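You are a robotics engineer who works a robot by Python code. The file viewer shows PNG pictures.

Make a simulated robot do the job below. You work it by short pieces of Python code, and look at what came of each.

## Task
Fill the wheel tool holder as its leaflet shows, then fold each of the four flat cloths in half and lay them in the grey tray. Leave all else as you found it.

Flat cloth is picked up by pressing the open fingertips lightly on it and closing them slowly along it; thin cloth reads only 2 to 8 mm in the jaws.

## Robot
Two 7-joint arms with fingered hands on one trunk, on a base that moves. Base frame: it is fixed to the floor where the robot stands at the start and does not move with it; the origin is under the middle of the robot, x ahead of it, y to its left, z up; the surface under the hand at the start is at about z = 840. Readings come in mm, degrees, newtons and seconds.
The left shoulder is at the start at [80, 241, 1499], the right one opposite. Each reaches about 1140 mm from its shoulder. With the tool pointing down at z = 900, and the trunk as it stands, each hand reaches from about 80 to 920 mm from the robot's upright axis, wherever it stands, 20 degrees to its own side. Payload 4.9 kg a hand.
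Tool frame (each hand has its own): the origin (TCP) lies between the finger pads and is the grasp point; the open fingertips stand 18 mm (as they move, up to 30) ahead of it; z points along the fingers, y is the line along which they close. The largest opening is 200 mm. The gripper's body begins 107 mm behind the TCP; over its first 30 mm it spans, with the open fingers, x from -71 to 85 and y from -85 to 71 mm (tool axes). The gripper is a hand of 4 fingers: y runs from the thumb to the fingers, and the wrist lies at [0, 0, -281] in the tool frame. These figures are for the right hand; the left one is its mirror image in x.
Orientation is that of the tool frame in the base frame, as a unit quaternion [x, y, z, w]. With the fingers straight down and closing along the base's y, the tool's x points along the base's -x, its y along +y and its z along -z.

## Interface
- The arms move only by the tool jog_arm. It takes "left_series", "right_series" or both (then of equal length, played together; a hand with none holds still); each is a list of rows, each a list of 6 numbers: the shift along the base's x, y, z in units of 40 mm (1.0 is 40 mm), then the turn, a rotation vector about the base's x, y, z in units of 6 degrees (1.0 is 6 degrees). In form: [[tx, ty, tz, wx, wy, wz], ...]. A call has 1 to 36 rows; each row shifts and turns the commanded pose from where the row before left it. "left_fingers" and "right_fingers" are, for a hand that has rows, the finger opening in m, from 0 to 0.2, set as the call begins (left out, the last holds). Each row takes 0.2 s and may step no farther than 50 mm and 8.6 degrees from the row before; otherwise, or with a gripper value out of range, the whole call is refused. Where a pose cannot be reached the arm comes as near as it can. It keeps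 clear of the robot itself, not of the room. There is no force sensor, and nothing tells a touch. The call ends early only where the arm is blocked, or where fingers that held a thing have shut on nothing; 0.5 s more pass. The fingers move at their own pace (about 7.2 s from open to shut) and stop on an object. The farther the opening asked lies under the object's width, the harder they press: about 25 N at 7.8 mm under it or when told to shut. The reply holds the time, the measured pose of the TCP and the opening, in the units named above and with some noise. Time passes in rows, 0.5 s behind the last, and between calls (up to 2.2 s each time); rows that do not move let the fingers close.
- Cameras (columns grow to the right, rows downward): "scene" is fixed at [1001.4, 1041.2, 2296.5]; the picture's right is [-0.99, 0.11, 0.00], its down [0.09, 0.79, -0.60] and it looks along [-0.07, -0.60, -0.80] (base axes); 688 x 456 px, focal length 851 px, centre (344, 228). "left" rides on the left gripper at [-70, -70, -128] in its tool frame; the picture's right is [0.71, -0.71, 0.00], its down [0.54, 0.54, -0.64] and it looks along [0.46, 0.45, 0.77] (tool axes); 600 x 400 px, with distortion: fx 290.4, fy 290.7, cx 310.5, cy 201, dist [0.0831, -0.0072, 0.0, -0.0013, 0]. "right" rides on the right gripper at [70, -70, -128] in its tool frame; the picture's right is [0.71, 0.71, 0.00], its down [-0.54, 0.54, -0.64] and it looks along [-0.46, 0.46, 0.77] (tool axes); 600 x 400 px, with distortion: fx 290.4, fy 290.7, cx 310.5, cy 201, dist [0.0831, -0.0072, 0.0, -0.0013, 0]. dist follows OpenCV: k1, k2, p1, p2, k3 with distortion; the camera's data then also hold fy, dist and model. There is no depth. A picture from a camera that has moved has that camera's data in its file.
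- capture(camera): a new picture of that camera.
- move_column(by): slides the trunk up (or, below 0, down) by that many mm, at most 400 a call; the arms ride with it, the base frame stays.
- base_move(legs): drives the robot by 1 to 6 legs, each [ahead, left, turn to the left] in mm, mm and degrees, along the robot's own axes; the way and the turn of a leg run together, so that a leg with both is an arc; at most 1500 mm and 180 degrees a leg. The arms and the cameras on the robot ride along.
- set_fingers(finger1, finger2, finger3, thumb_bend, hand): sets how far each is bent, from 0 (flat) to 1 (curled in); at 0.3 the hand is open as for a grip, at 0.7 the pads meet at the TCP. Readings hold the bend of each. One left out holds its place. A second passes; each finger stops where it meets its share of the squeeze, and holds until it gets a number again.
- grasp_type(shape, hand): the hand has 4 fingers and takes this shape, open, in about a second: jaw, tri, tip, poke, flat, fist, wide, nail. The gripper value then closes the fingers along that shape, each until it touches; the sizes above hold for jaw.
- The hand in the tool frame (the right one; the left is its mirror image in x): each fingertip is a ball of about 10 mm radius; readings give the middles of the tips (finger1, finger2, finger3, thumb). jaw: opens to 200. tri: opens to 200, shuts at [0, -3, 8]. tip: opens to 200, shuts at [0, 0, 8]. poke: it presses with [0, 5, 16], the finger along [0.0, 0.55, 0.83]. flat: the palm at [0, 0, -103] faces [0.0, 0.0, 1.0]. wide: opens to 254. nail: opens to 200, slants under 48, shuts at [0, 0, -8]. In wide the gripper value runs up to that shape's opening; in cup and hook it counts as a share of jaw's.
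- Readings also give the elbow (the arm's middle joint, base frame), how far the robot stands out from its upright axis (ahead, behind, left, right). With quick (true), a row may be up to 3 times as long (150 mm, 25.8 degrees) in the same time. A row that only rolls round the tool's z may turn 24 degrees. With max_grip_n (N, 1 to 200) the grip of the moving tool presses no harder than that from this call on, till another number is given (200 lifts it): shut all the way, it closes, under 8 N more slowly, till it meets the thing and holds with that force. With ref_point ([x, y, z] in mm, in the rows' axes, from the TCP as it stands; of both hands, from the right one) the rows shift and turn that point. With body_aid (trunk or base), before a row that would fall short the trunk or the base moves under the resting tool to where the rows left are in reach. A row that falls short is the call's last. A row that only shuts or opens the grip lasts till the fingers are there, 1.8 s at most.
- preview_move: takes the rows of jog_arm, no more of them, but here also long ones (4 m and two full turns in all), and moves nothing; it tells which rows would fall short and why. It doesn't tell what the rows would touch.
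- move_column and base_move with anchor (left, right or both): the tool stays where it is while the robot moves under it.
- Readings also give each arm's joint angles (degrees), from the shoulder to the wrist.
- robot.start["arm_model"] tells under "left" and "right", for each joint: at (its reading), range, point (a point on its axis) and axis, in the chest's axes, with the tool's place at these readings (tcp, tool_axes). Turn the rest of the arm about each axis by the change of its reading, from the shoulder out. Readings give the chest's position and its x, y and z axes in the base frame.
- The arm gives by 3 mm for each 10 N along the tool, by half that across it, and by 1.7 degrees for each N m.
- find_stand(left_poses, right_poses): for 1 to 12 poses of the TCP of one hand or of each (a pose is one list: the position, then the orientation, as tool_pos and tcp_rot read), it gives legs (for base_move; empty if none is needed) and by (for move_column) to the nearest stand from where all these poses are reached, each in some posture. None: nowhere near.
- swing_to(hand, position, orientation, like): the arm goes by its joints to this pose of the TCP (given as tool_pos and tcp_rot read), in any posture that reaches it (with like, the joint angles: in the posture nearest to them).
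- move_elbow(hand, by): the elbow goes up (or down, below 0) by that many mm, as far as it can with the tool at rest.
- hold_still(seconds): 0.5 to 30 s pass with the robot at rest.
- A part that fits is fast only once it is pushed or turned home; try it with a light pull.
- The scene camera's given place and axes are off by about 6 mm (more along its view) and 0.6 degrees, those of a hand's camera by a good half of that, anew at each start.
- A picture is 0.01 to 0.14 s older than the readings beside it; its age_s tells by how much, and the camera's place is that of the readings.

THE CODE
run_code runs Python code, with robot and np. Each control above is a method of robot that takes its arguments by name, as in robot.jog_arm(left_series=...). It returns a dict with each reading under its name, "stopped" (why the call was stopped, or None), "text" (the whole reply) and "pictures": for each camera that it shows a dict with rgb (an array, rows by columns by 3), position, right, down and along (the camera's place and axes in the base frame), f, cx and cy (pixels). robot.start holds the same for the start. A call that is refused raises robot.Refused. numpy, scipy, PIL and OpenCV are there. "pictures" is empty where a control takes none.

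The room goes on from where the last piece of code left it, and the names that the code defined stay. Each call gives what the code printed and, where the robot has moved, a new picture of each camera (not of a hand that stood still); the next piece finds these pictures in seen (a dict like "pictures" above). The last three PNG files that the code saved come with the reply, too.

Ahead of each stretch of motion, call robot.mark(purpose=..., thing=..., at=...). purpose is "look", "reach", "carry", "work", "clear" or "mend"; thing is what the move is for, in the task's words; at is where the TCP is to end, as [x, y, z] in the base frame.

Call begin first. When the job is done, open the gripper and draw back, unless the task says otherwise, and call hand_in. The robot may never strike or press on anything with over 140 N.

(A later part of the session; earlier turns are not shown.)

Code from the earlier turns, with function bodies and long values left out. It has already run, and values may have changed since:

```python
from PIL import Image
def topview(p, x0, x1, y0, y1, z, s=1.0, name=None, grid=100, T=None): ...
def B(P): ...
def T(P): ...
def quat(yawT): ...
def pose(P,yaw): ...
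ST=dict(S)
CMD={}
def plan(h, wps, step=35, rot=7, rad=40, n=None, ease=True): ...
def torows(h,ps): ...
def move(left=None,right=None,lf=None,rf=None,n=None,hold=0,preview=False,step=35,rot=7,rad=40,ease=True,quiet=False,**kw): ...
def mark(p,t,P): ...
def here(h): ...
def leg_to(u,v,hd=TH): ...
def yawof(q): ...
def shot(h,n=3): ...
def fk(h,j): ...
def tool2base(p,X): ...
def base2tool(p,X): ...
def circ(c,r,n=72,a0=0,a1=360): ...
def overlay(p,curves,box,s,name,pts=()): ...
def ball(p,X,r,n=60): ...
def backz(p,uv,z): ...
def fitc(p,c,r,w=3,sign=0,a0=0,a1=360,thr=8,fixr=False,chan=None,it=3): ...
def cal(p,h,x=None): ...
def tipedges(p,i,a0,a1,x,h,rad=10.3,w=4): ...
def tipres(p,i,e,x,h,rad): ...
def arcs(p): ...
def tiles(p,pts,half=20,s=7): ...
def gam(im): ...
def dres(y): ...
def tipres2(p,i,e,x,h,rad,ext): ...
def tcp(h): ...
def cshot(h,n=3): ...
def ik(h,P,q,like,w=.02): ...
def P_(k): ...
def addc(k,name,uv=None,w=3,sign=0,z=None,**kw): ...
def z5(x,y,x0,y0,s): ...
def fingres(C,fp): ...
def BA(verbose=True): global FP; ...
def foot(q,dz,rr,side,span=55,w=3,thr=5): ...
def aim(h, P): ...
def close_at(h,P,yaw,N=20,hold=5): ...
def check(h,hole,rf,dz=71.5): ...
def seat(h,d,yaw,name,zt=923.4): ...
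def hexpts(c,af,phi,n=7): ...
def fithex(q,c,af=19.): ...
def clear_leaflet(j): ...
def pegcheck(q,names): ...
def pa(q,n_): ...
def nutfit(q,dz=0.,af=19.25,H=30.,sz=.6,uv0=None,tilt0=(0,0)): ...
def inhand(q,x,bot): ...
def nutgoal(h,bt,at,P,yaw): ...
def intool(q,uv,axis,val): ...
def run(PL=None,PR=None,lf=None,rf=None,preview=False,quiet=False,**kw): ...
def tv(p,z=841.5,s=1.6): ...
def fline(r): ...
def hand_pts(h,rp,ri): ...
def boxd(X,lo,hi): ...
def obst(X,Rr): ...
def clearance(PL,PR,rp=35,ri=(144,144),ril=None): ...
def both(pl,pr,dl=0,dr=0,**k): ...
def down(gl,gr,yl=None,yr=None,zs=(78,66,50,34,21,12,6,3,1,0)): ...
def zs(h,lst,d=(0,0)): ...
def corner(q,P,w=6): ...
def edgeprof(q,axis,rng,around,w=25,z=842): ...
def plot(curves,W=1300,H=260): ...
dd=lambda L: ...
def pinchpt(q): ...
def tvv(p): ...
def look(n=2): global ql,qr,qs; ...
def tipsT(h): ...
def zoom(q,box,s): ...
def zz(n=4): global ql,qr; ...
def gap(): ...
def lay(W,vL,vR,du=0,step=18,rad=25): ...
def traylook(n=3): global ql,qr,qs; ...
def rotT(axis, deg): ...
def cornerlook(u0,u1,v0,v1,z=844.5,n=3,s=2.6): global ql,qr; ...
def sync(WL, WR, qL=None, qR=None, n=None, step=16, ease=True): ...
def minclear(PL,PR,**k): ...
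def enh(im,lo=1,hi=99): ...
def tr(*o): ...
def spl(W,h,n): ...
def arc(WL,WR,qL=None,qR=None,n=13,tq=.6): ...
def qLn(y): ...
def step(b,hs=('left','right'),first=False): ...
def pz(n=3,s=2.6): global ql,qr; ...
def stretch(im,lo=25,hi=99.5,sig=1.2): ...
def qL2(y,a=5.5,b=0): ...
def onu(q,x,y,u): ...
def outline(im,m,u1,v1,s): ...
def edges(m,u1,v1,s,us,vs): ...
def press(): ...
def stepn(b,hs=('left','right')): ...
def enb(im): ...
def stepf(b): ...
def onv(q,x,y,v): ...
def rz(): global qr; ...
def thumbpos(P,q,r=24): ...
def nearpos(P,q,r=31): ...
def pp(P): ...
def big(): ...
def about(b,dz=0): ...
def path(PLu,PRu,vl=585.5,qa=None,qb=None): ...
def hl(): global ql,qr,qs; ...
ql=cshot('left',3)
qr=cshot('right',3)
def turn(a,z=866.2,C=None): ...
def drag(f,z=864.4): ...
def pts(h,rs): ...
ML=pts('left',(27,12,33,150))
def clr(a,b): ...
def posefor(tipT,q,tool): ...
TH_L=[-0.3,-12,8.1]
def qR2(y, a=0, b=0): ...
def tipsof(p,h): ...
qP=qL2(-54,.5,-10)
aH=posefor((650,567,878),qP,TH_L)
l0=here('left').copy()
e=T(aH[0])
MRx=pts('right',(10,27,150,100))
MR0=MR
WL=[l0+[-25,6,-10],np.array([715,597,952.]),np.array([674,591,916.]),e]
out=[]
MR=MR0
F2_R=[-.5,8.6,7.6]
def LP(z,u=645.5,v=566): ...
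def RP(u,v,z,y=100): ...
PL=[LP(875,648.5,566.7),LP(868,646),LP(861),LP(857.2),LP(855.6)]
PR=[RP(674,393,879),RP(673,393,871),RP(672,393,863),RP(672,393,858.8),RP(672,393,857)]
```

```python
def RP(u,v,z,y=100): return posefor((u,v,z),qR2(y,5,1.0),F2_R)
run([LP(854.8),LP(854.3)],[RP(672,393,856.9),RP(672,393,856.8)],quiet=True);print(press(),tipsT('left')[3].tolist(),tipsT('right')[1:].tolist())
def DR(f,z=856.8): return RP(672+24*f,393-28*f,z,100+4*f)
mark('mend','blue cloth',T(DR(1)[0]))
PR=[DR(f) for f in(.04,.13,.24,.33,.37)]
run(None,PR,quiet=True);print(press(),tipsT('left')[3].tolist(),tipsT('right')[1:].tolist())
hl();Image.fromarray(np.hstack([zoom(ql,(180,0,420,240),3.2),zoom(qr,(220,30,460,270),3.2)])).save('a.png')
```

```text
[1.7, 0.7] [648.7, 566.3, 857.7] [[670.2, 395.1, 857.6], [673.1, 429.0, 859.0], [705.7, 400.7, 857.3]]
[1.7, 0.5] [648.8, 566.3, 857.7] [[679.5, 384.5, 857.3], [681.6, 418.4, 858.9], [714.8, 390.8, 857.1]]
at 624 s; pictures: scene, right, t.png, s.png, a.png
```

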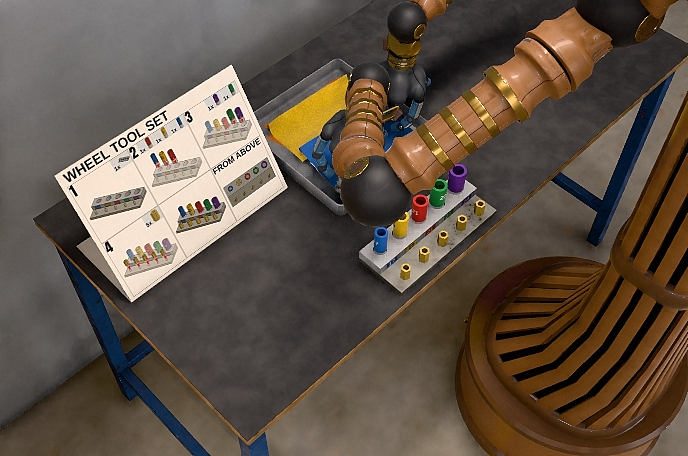

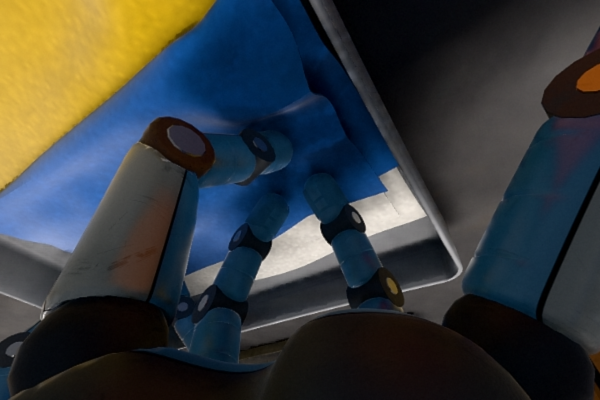

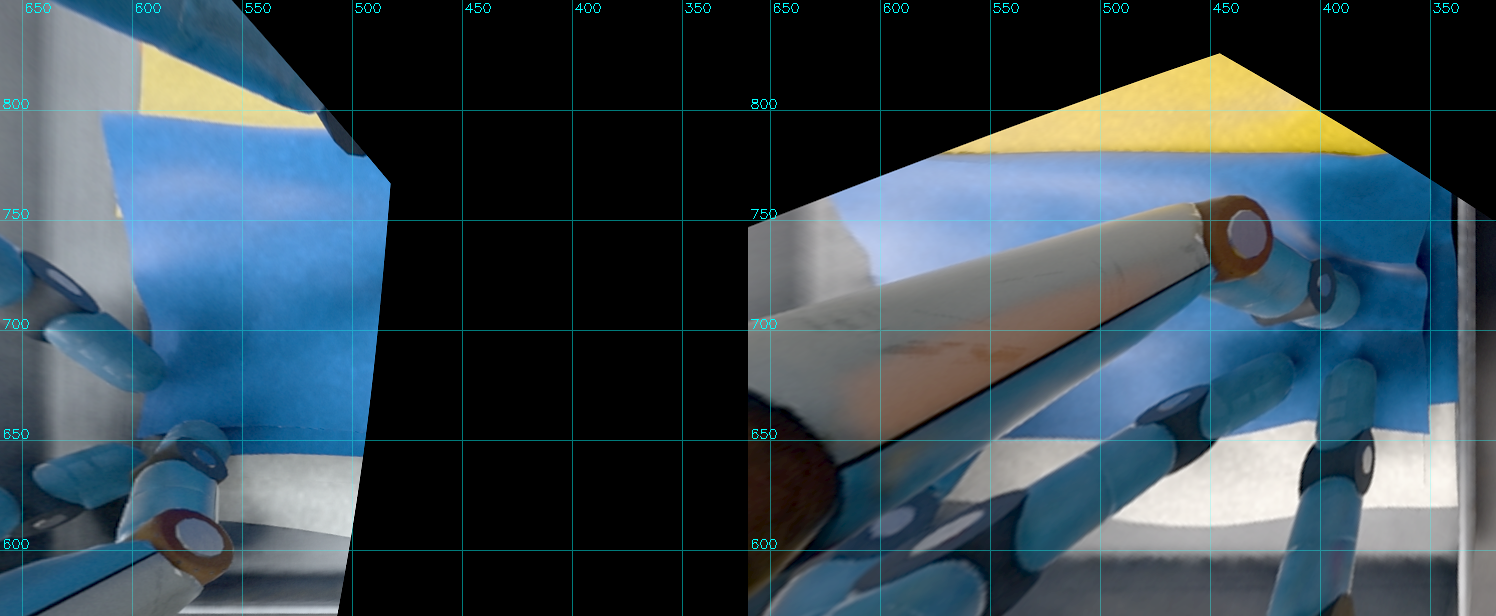

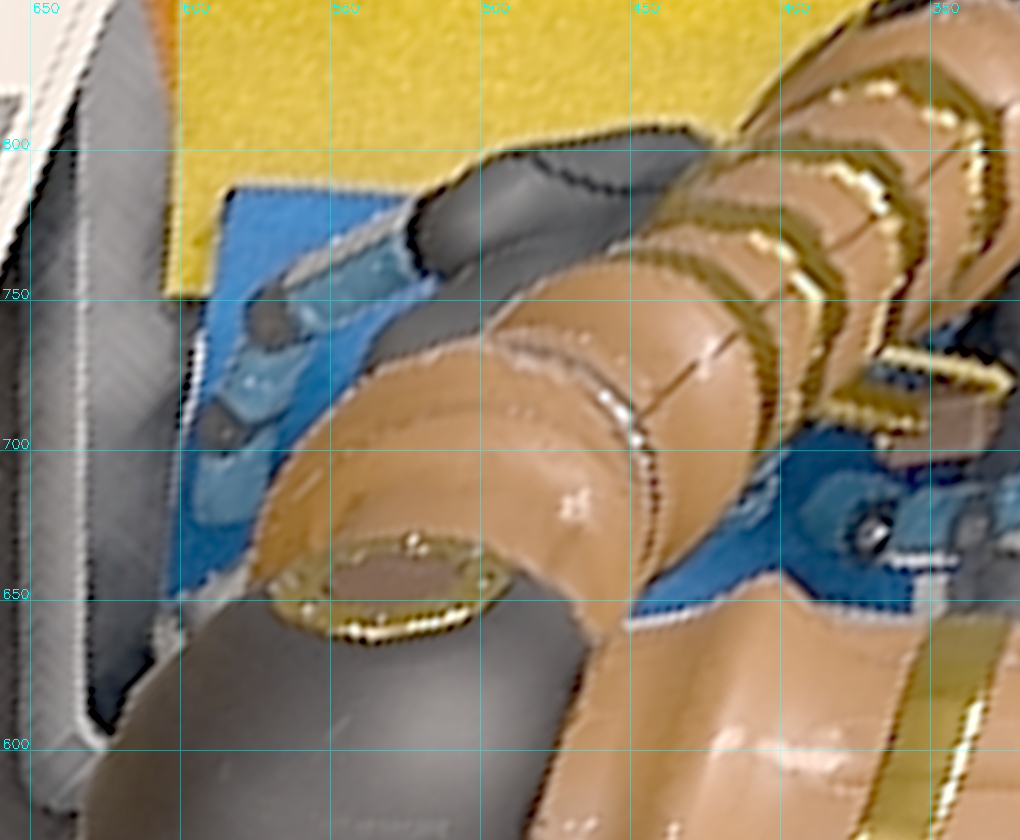

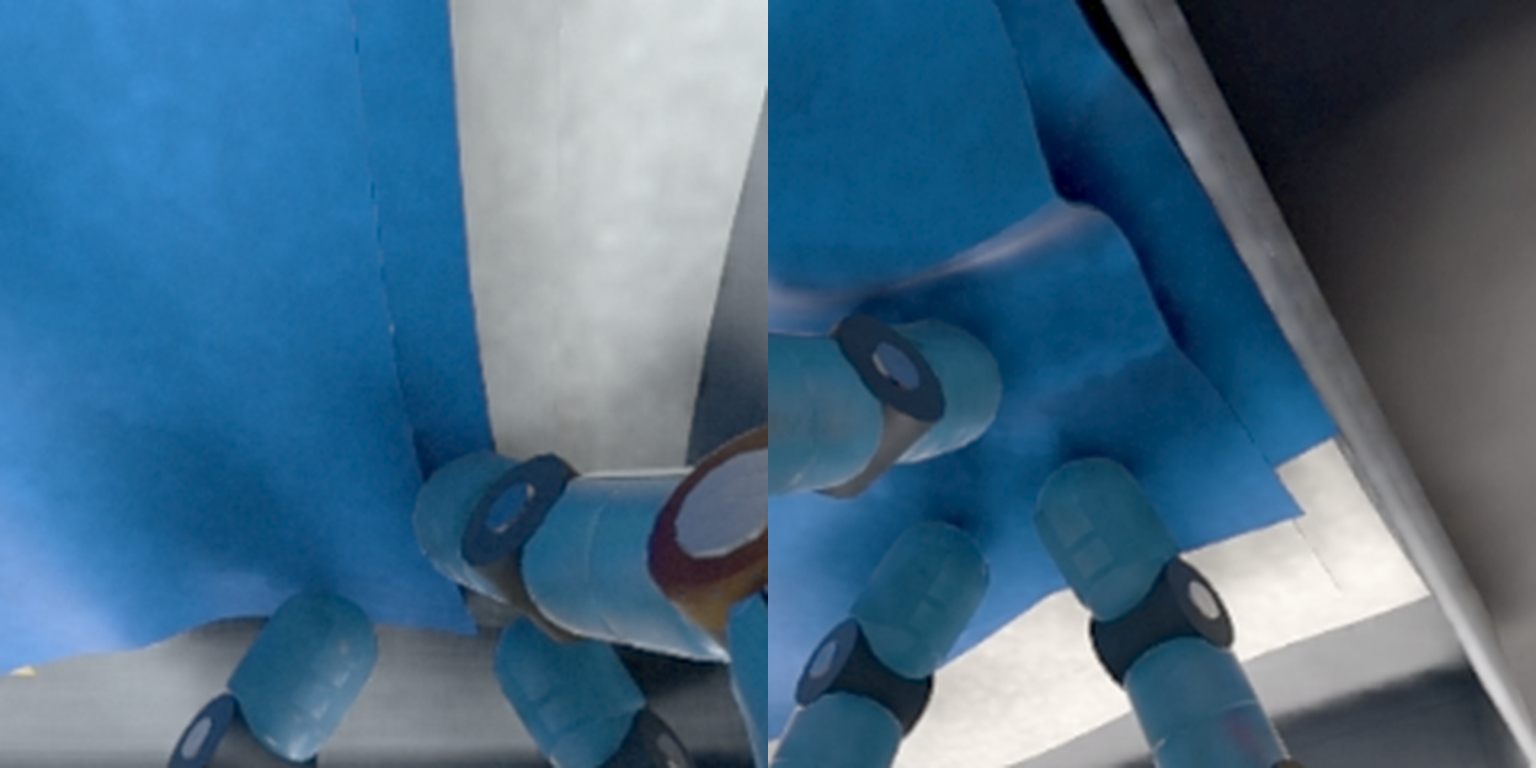

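```python
PR=[DR(f) for f in(.41,.5,.62,.73,.8,.82)]
print(clr(CMD['left'],PR[-1]))
run(None,PR,quiet=True);print(press(),tipsT('left')[3].tolist(),tipsT('right')[1:].tolist())
hl();Image.fromarray(np.hstack([zoom(ql,(180,0,420,240),3.2),zoom(qr,(220,30,460,270),3.2)])).save('a.png')
```

```text
{'hands': 28, 'ltray': 9, 'rtray': 14}
[1.6, 0.5] [648.9, 566.2, 857.6] [[689.9, 372.1, 857.4], [690.8, 406.0, 858.9], [725.0, 379.6, 857.0]]
at 626 s; pictures: scene, right, t.png, s.png, a.png
```

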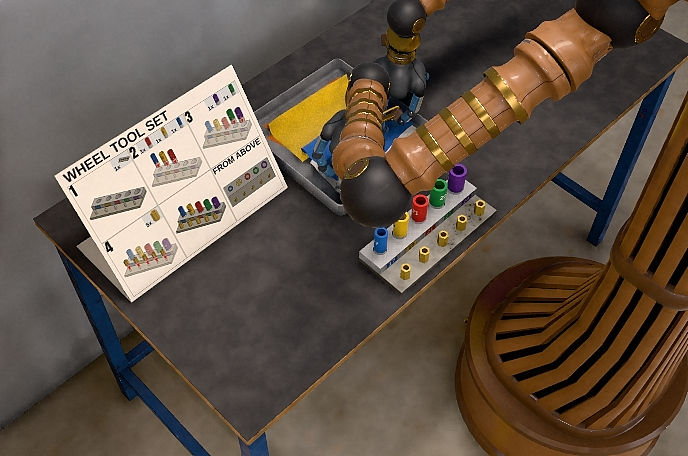

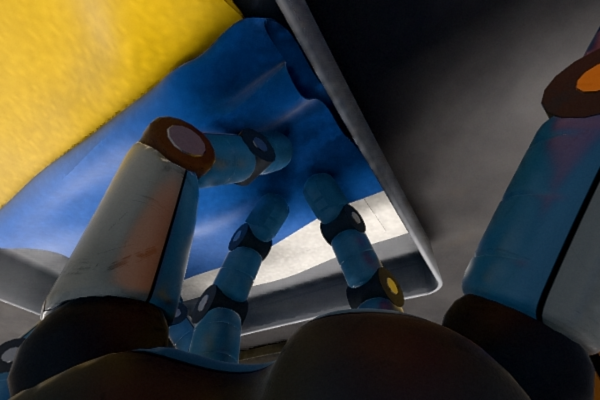

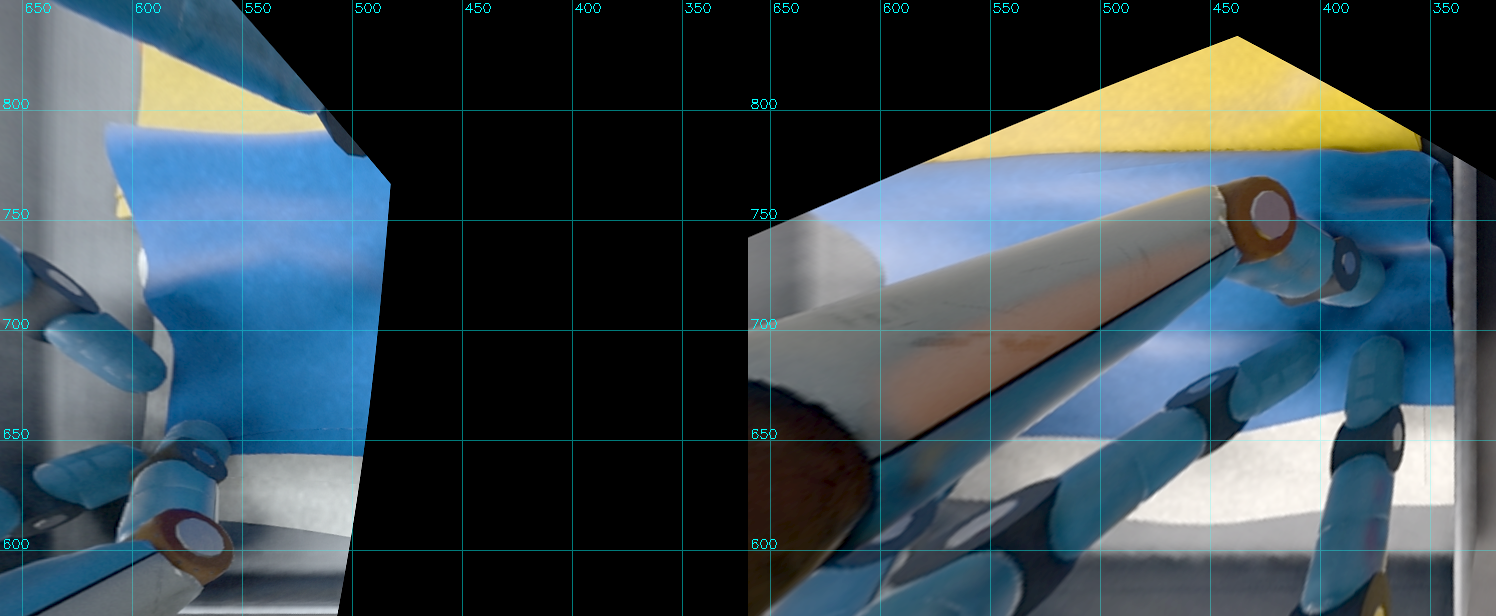

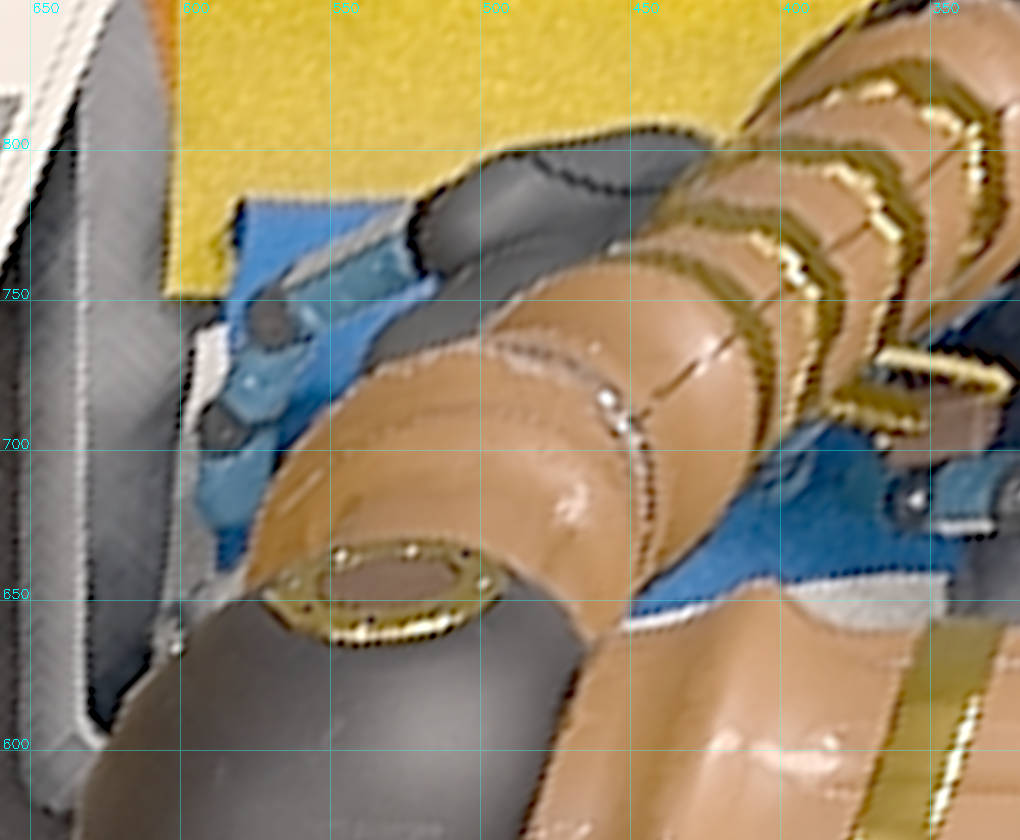

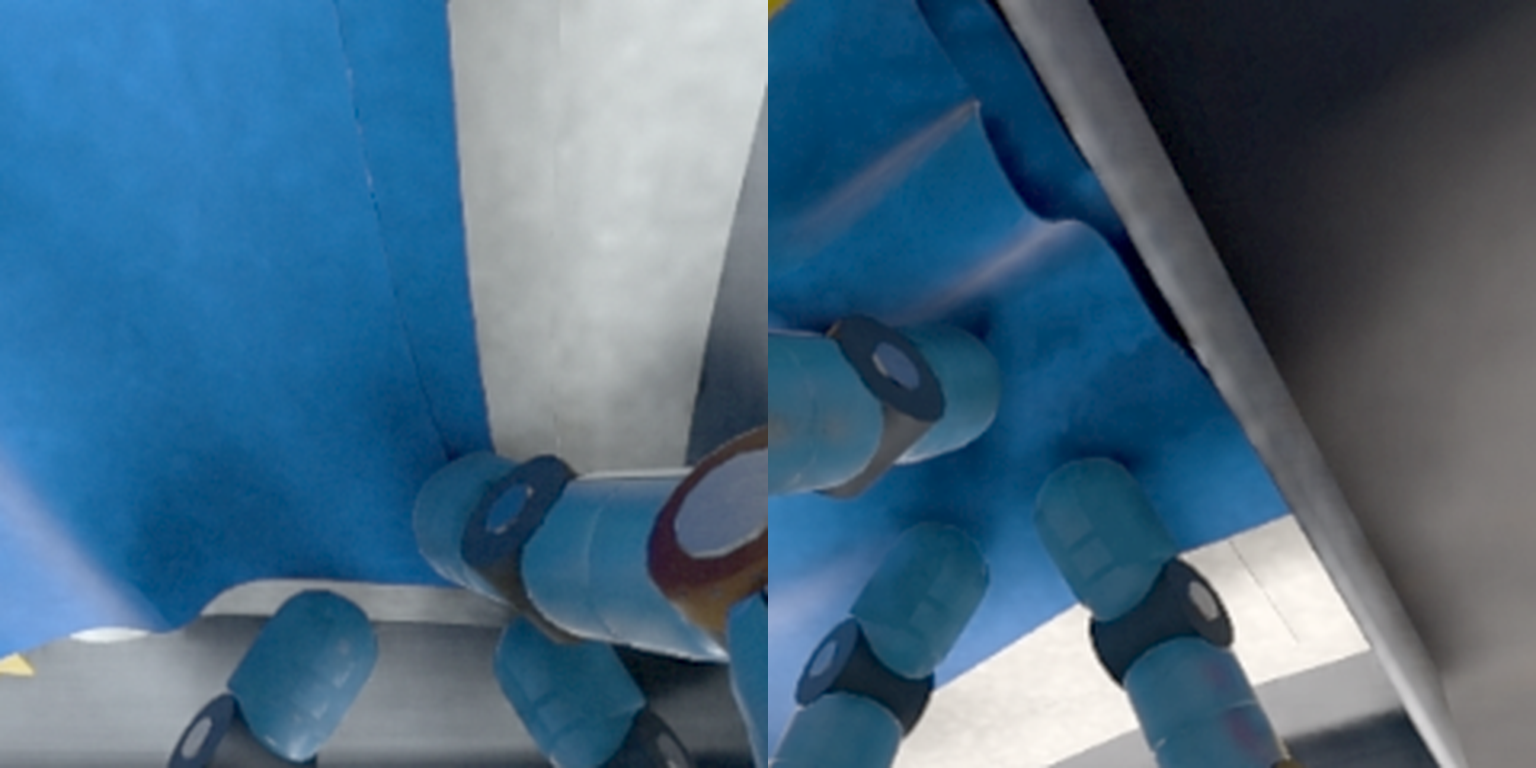

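```python
l0=here('left').copy();r0=here('right').copy();print(l0,r0)
mark('clear','blue cloth',r0+[-8,-25,170])
WL=[l0+[0,0,22],l0+[0,-2,70],l0+[-2,-8,130],l0+[-5,-18,170]]
WR=[r0+[0,1,22],r0+[0,-2,70],r0+[-3,-14,130],r0+[-8,-32,170]]
PL,PR=arc(WL,WR,None,None,n=10)
print([clr(a,b) for a,b in zip(PL,PR)]);run(PL,PR,preview=True)
run(PL,PR,quiet=True)
ql=cshot('left',4);qr=cshot('right',4);qs=cshot('scene',4)
Image.fromarray(np.hstack([gam(topview(q,570,940,310,670,850,2.2,None,T=B,grid=50)) for q in(ql,qr)])).save('t.png')
```

```text
[653.8 572.3 864.4] [700.2 370.8 864.5]
[{'hands': 28, 'ltray': 11, 'rtray': 15}, {'hands': 27, 'ltray': 15, 'rtray': 17}, {'hands': 27, 'ltray': 22, 'rtray': 21}, {'hands': 27, 'ltray': 35, 'rtray': 29}, {'hands': 28}, {'hands': 30}, {'hands': 33}, {'hands': 37}, {'hands': 40}, {}]
every row is in reach
left fingertips at the last pose, as now bent (base frame): [[794.0, -315.0, 1050.0], [865.0, -179.0, 1032.0], [848.0, -141.0, 1027.0], [829.0, -169.0, 1026.0]]
right fingertips at the last pose, as now bent (base frame): [[598.0, -455.0, 1042.0], [688.0, -329.0, 1027.0], [715.0, -308.0, 1029.0], [716.0, -351.0, 1027.0]]
at 628 s; pictures: scene, right, left, t.png
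```

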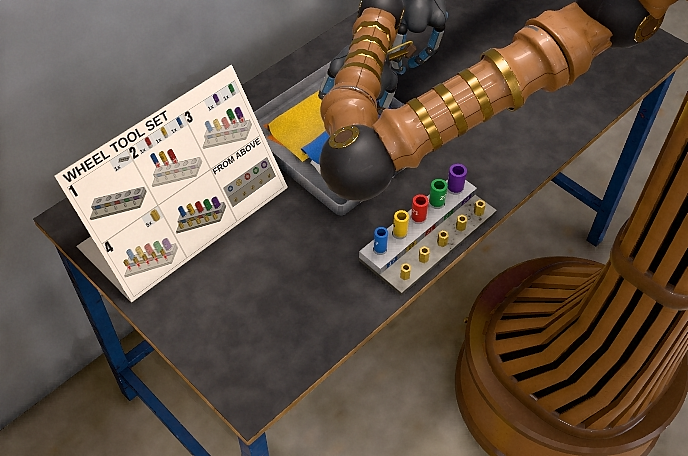

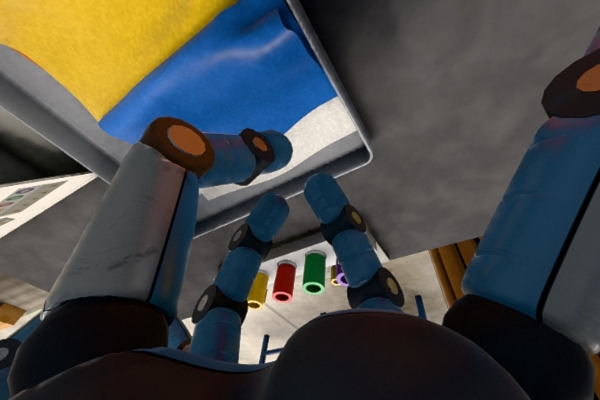

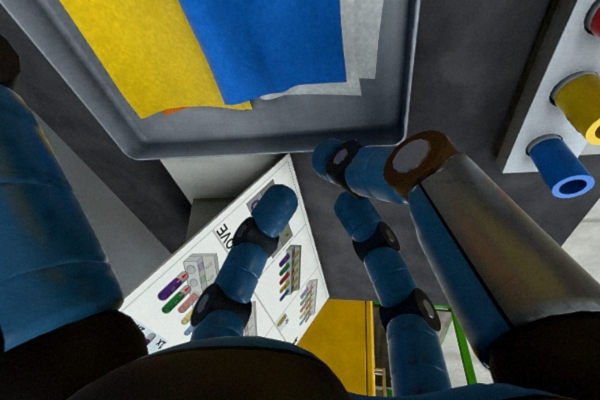

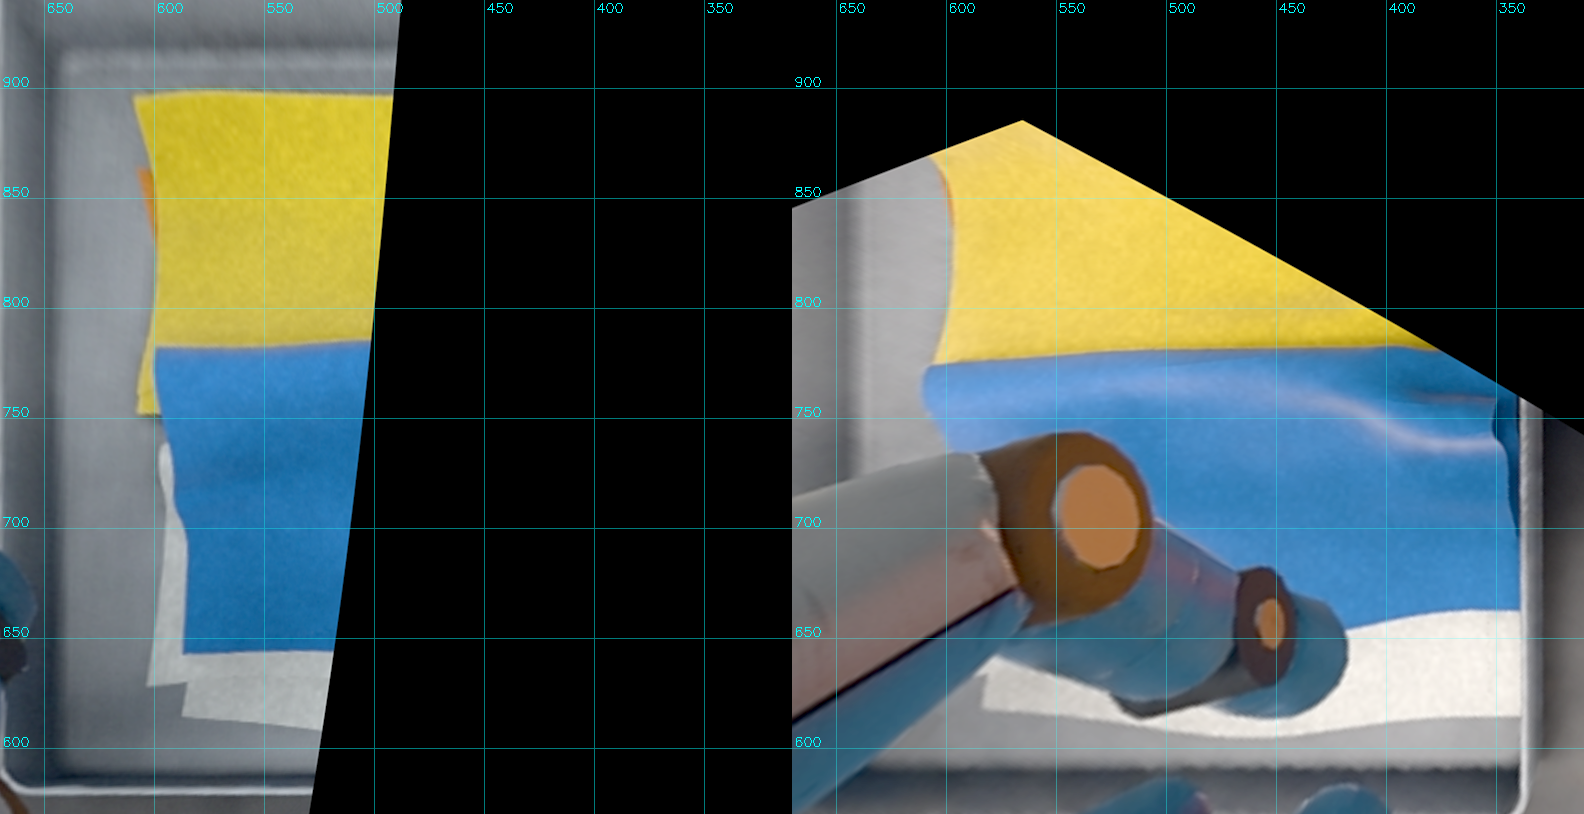

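```python
l0=here('left').copy();r0=here('right').copy();print(l0,r0)
eL=np.array([530,170,1090.]);eR=np.array([530,-190,1090.])
mark('clear','blue cloth',eR)
WL=[l0+(eL-l0)*.25+[6,0,14],l0+(eL-l0)*.5+[6,0,16],l0+(eL-l0)*.75+[3,0,10],eL]
WR=[r0+(eR-r0)*.27+[6,0,14],r0+(eR-r0)*.53+[6,0,16],r0+(eR-r0)*.77+[3,0,10],eR]
PL,PR=arc(WL,WR,qL2(-58,0,0),quat(100),n=19)
ML0,MR0=ML,MR;out=[]
for i,(a,b) in enumerate(zip(PL,PR)):
    g=min(110,33+10*(i+1));ML=pts('left',(g,g,g,150 if i<6 else 120));MR=pts('right',(g,g,150,g));out.append(clr(a,b))
print(out,np.linalg.norm(np.diff([p for p,q in PR],axis=0),axis=1).max());run(PL,PR,preview=True)
```

```text
[ 648.8  554.3 1034.4] [ 692.2  338.8 1034.5]
[{}, {}, {}, {}, {}, {}, {}, {}, {}, {}, {}, {}, {}, {}, {}, {}, {}, {}, {}] 35.55874309425158
every row is in reach
left fingertips at the last pose, as now bent (base frame): [[411.0, -456.0, 1108.0], [487.0, -324.0, 1083.0], [473.0, -285.0, 1083.0], [450.0, -311.0, 1083.0]]
right fingertips at the last pose, as now bent (base frame): [[75.0, -646.0, 1111.0], [171.0, -526.0, 1082.0], [200.0, -508.0, 1081.0], [198.0, -550.0, 1082.0]]
at 628 s; pictures: scene
```

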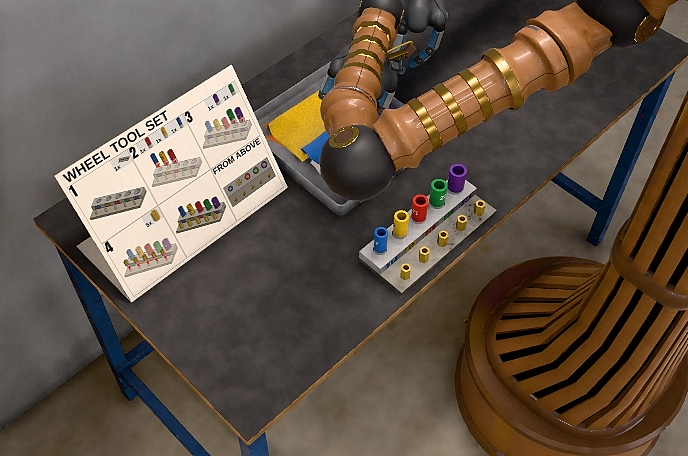

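```python
run(PL,PR,lf=200,rf=200);
qs=cshot('scene',8)
Image.fromarray(gam(topview(qs,330,980,280,740,850,1.9,None,T=B,grid=100))).save('s.png')
p0c=cal(robot.start['pictures']['scene'],'scene')
Image.fromarray(np.hstack([gam(p0c['rgb']),gam(qs['rgb'])])).save('t.png')
Image.fromarray(zoom(qs,(240,40,520,310),4.5)).save('a.png')
```

```text
t 633.2 stopped None
left T [ 531.9  169.7 1090.6] cmd [ 530.  170. 1090.] yaw/tilt [-58.1   0.1] open 200.1 elbow [ 613.9  576.2 1335. ] j [26.2, 69.6, -99.5, 133.2, 68.4, -97.1, 139.4]
   tips [[-146.2, -0.3, -12.6], [-0.1, 110.2, 8.0], [146.5, 0.2, -13.4], [-0.1, -109.9, 7.5]] [0.0, 0.3, 0.0, 0.3]
right T [ 528.7 -188.7 1090.8] cmd [ 530. -190. 1090.] yaw/tilt [100.    0.2] open 199.2 elbow [ 294.9 -493.1 1530. ] j [85.1, 96.5, -115.9, 142.7, 72.7, -69.5, -130.8]
   tips [[144.3, -0.5, -11.3], [0.5, 111.0, 7.7], [-146.0, -0.2, -12.9], [0.5, -109.6, 8.2]] [0.0, 0.3, 0.0, 0.29]
at 633 s; pictures: scene, right, left, s.png, t.png, a.png
```

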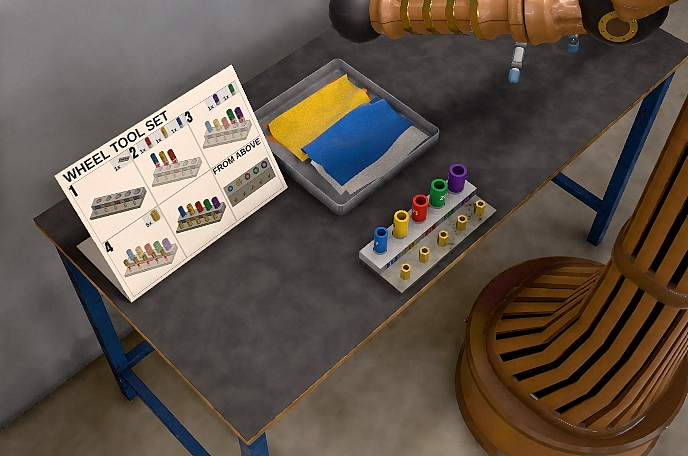

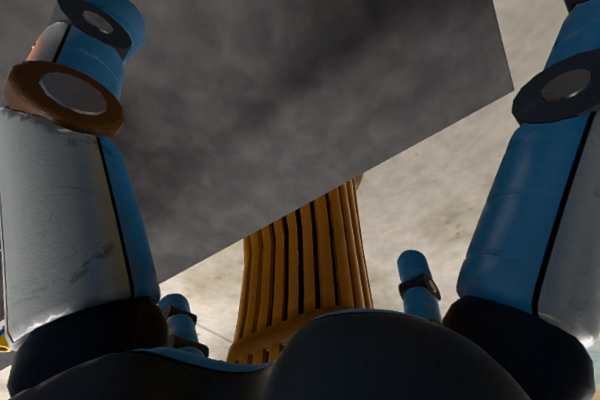

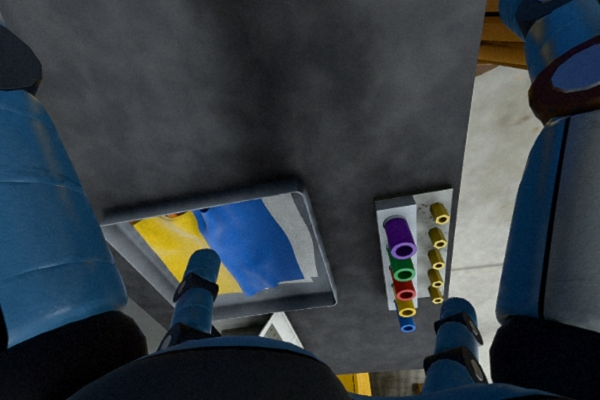

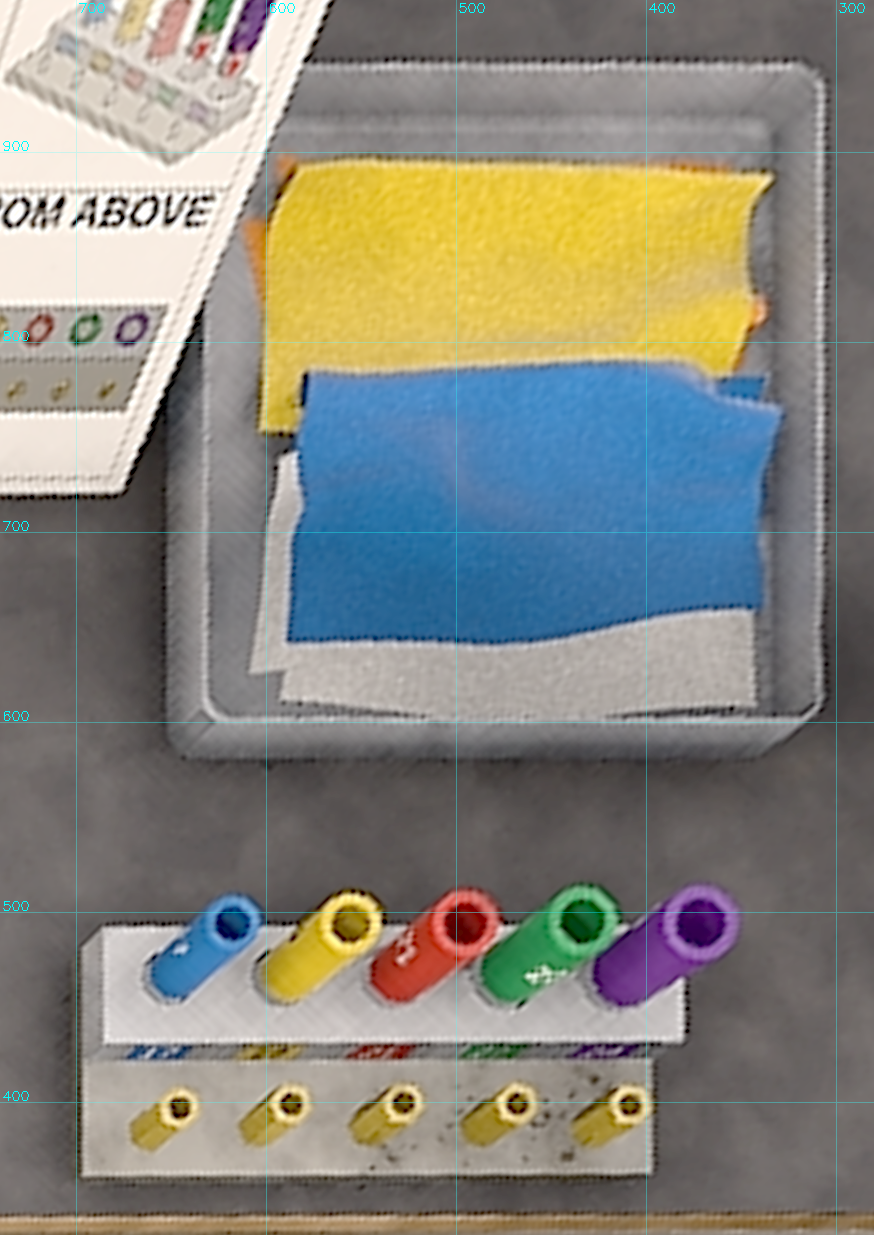

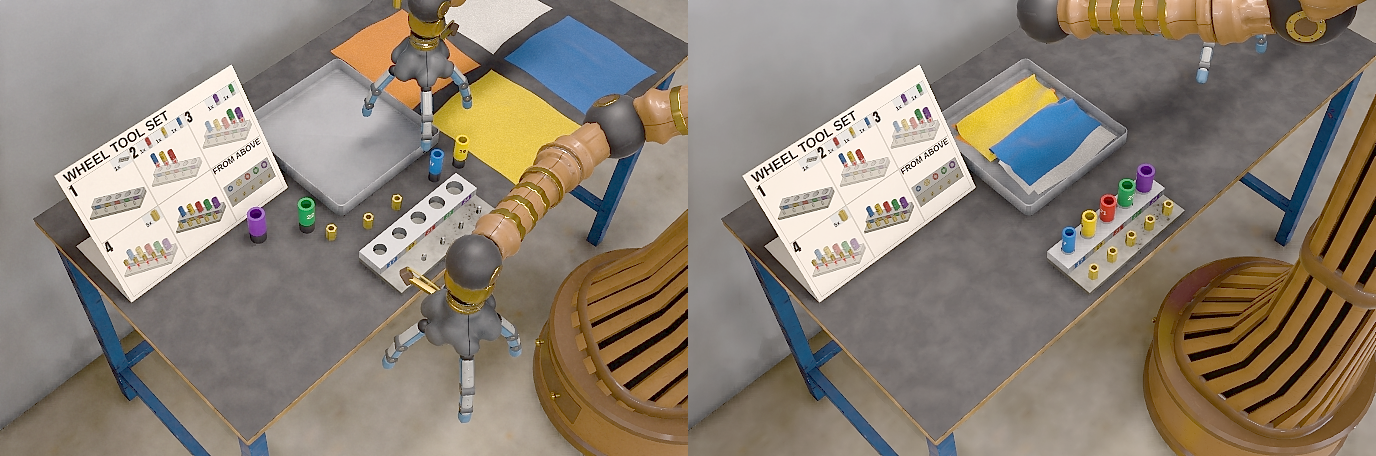

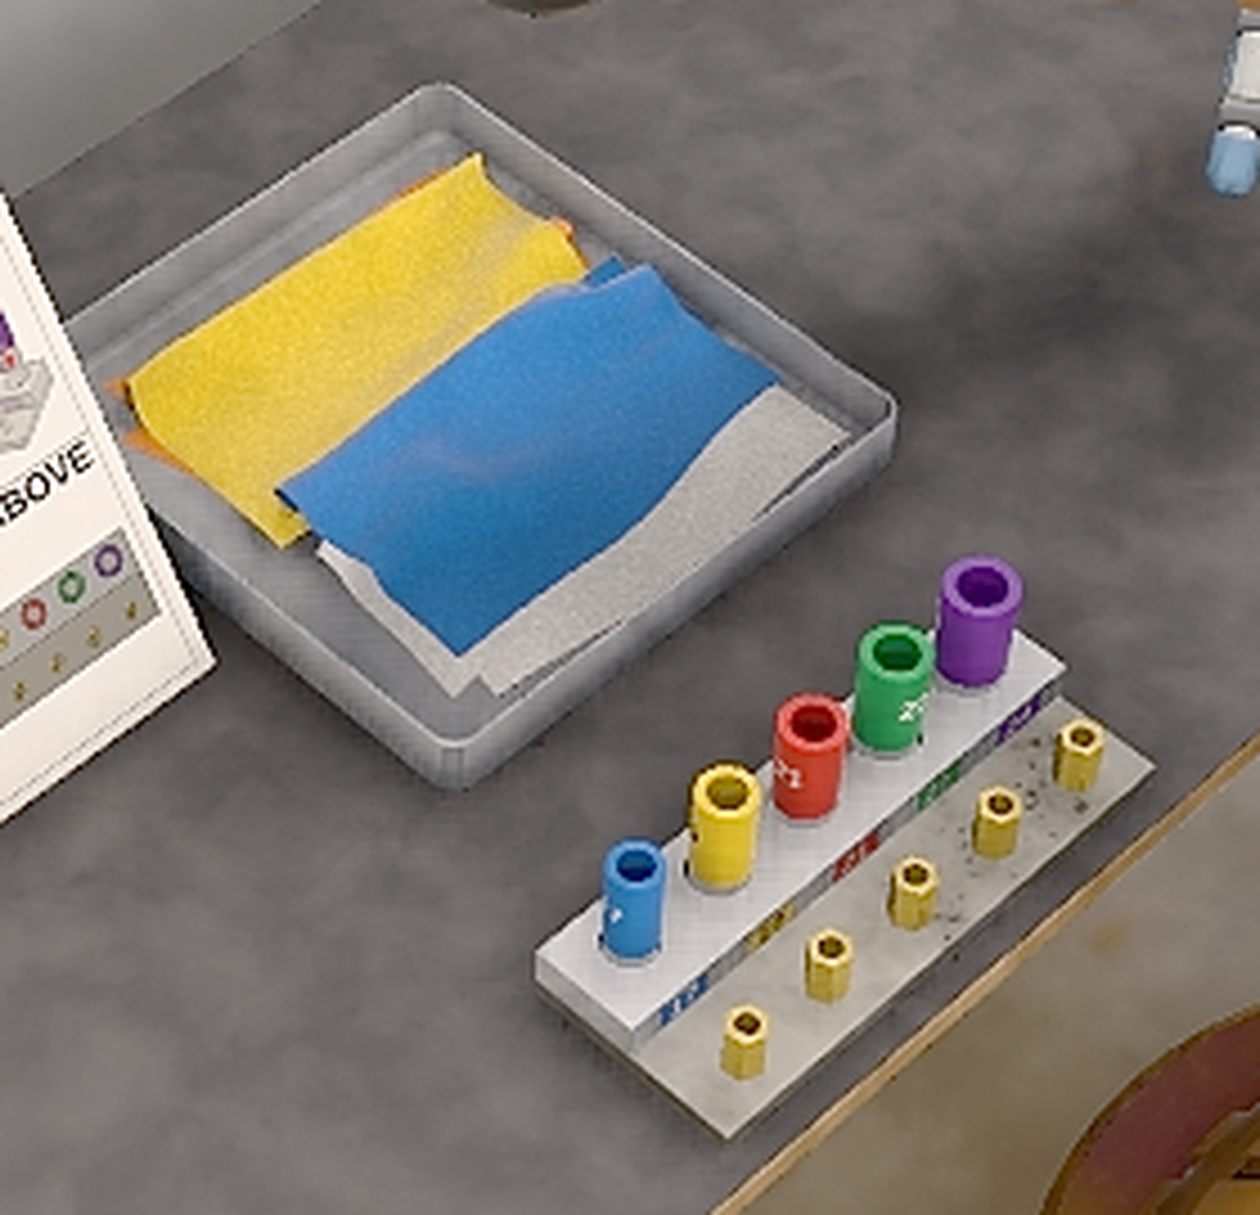

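Request:
hand_in()

```text
Handed in.
```

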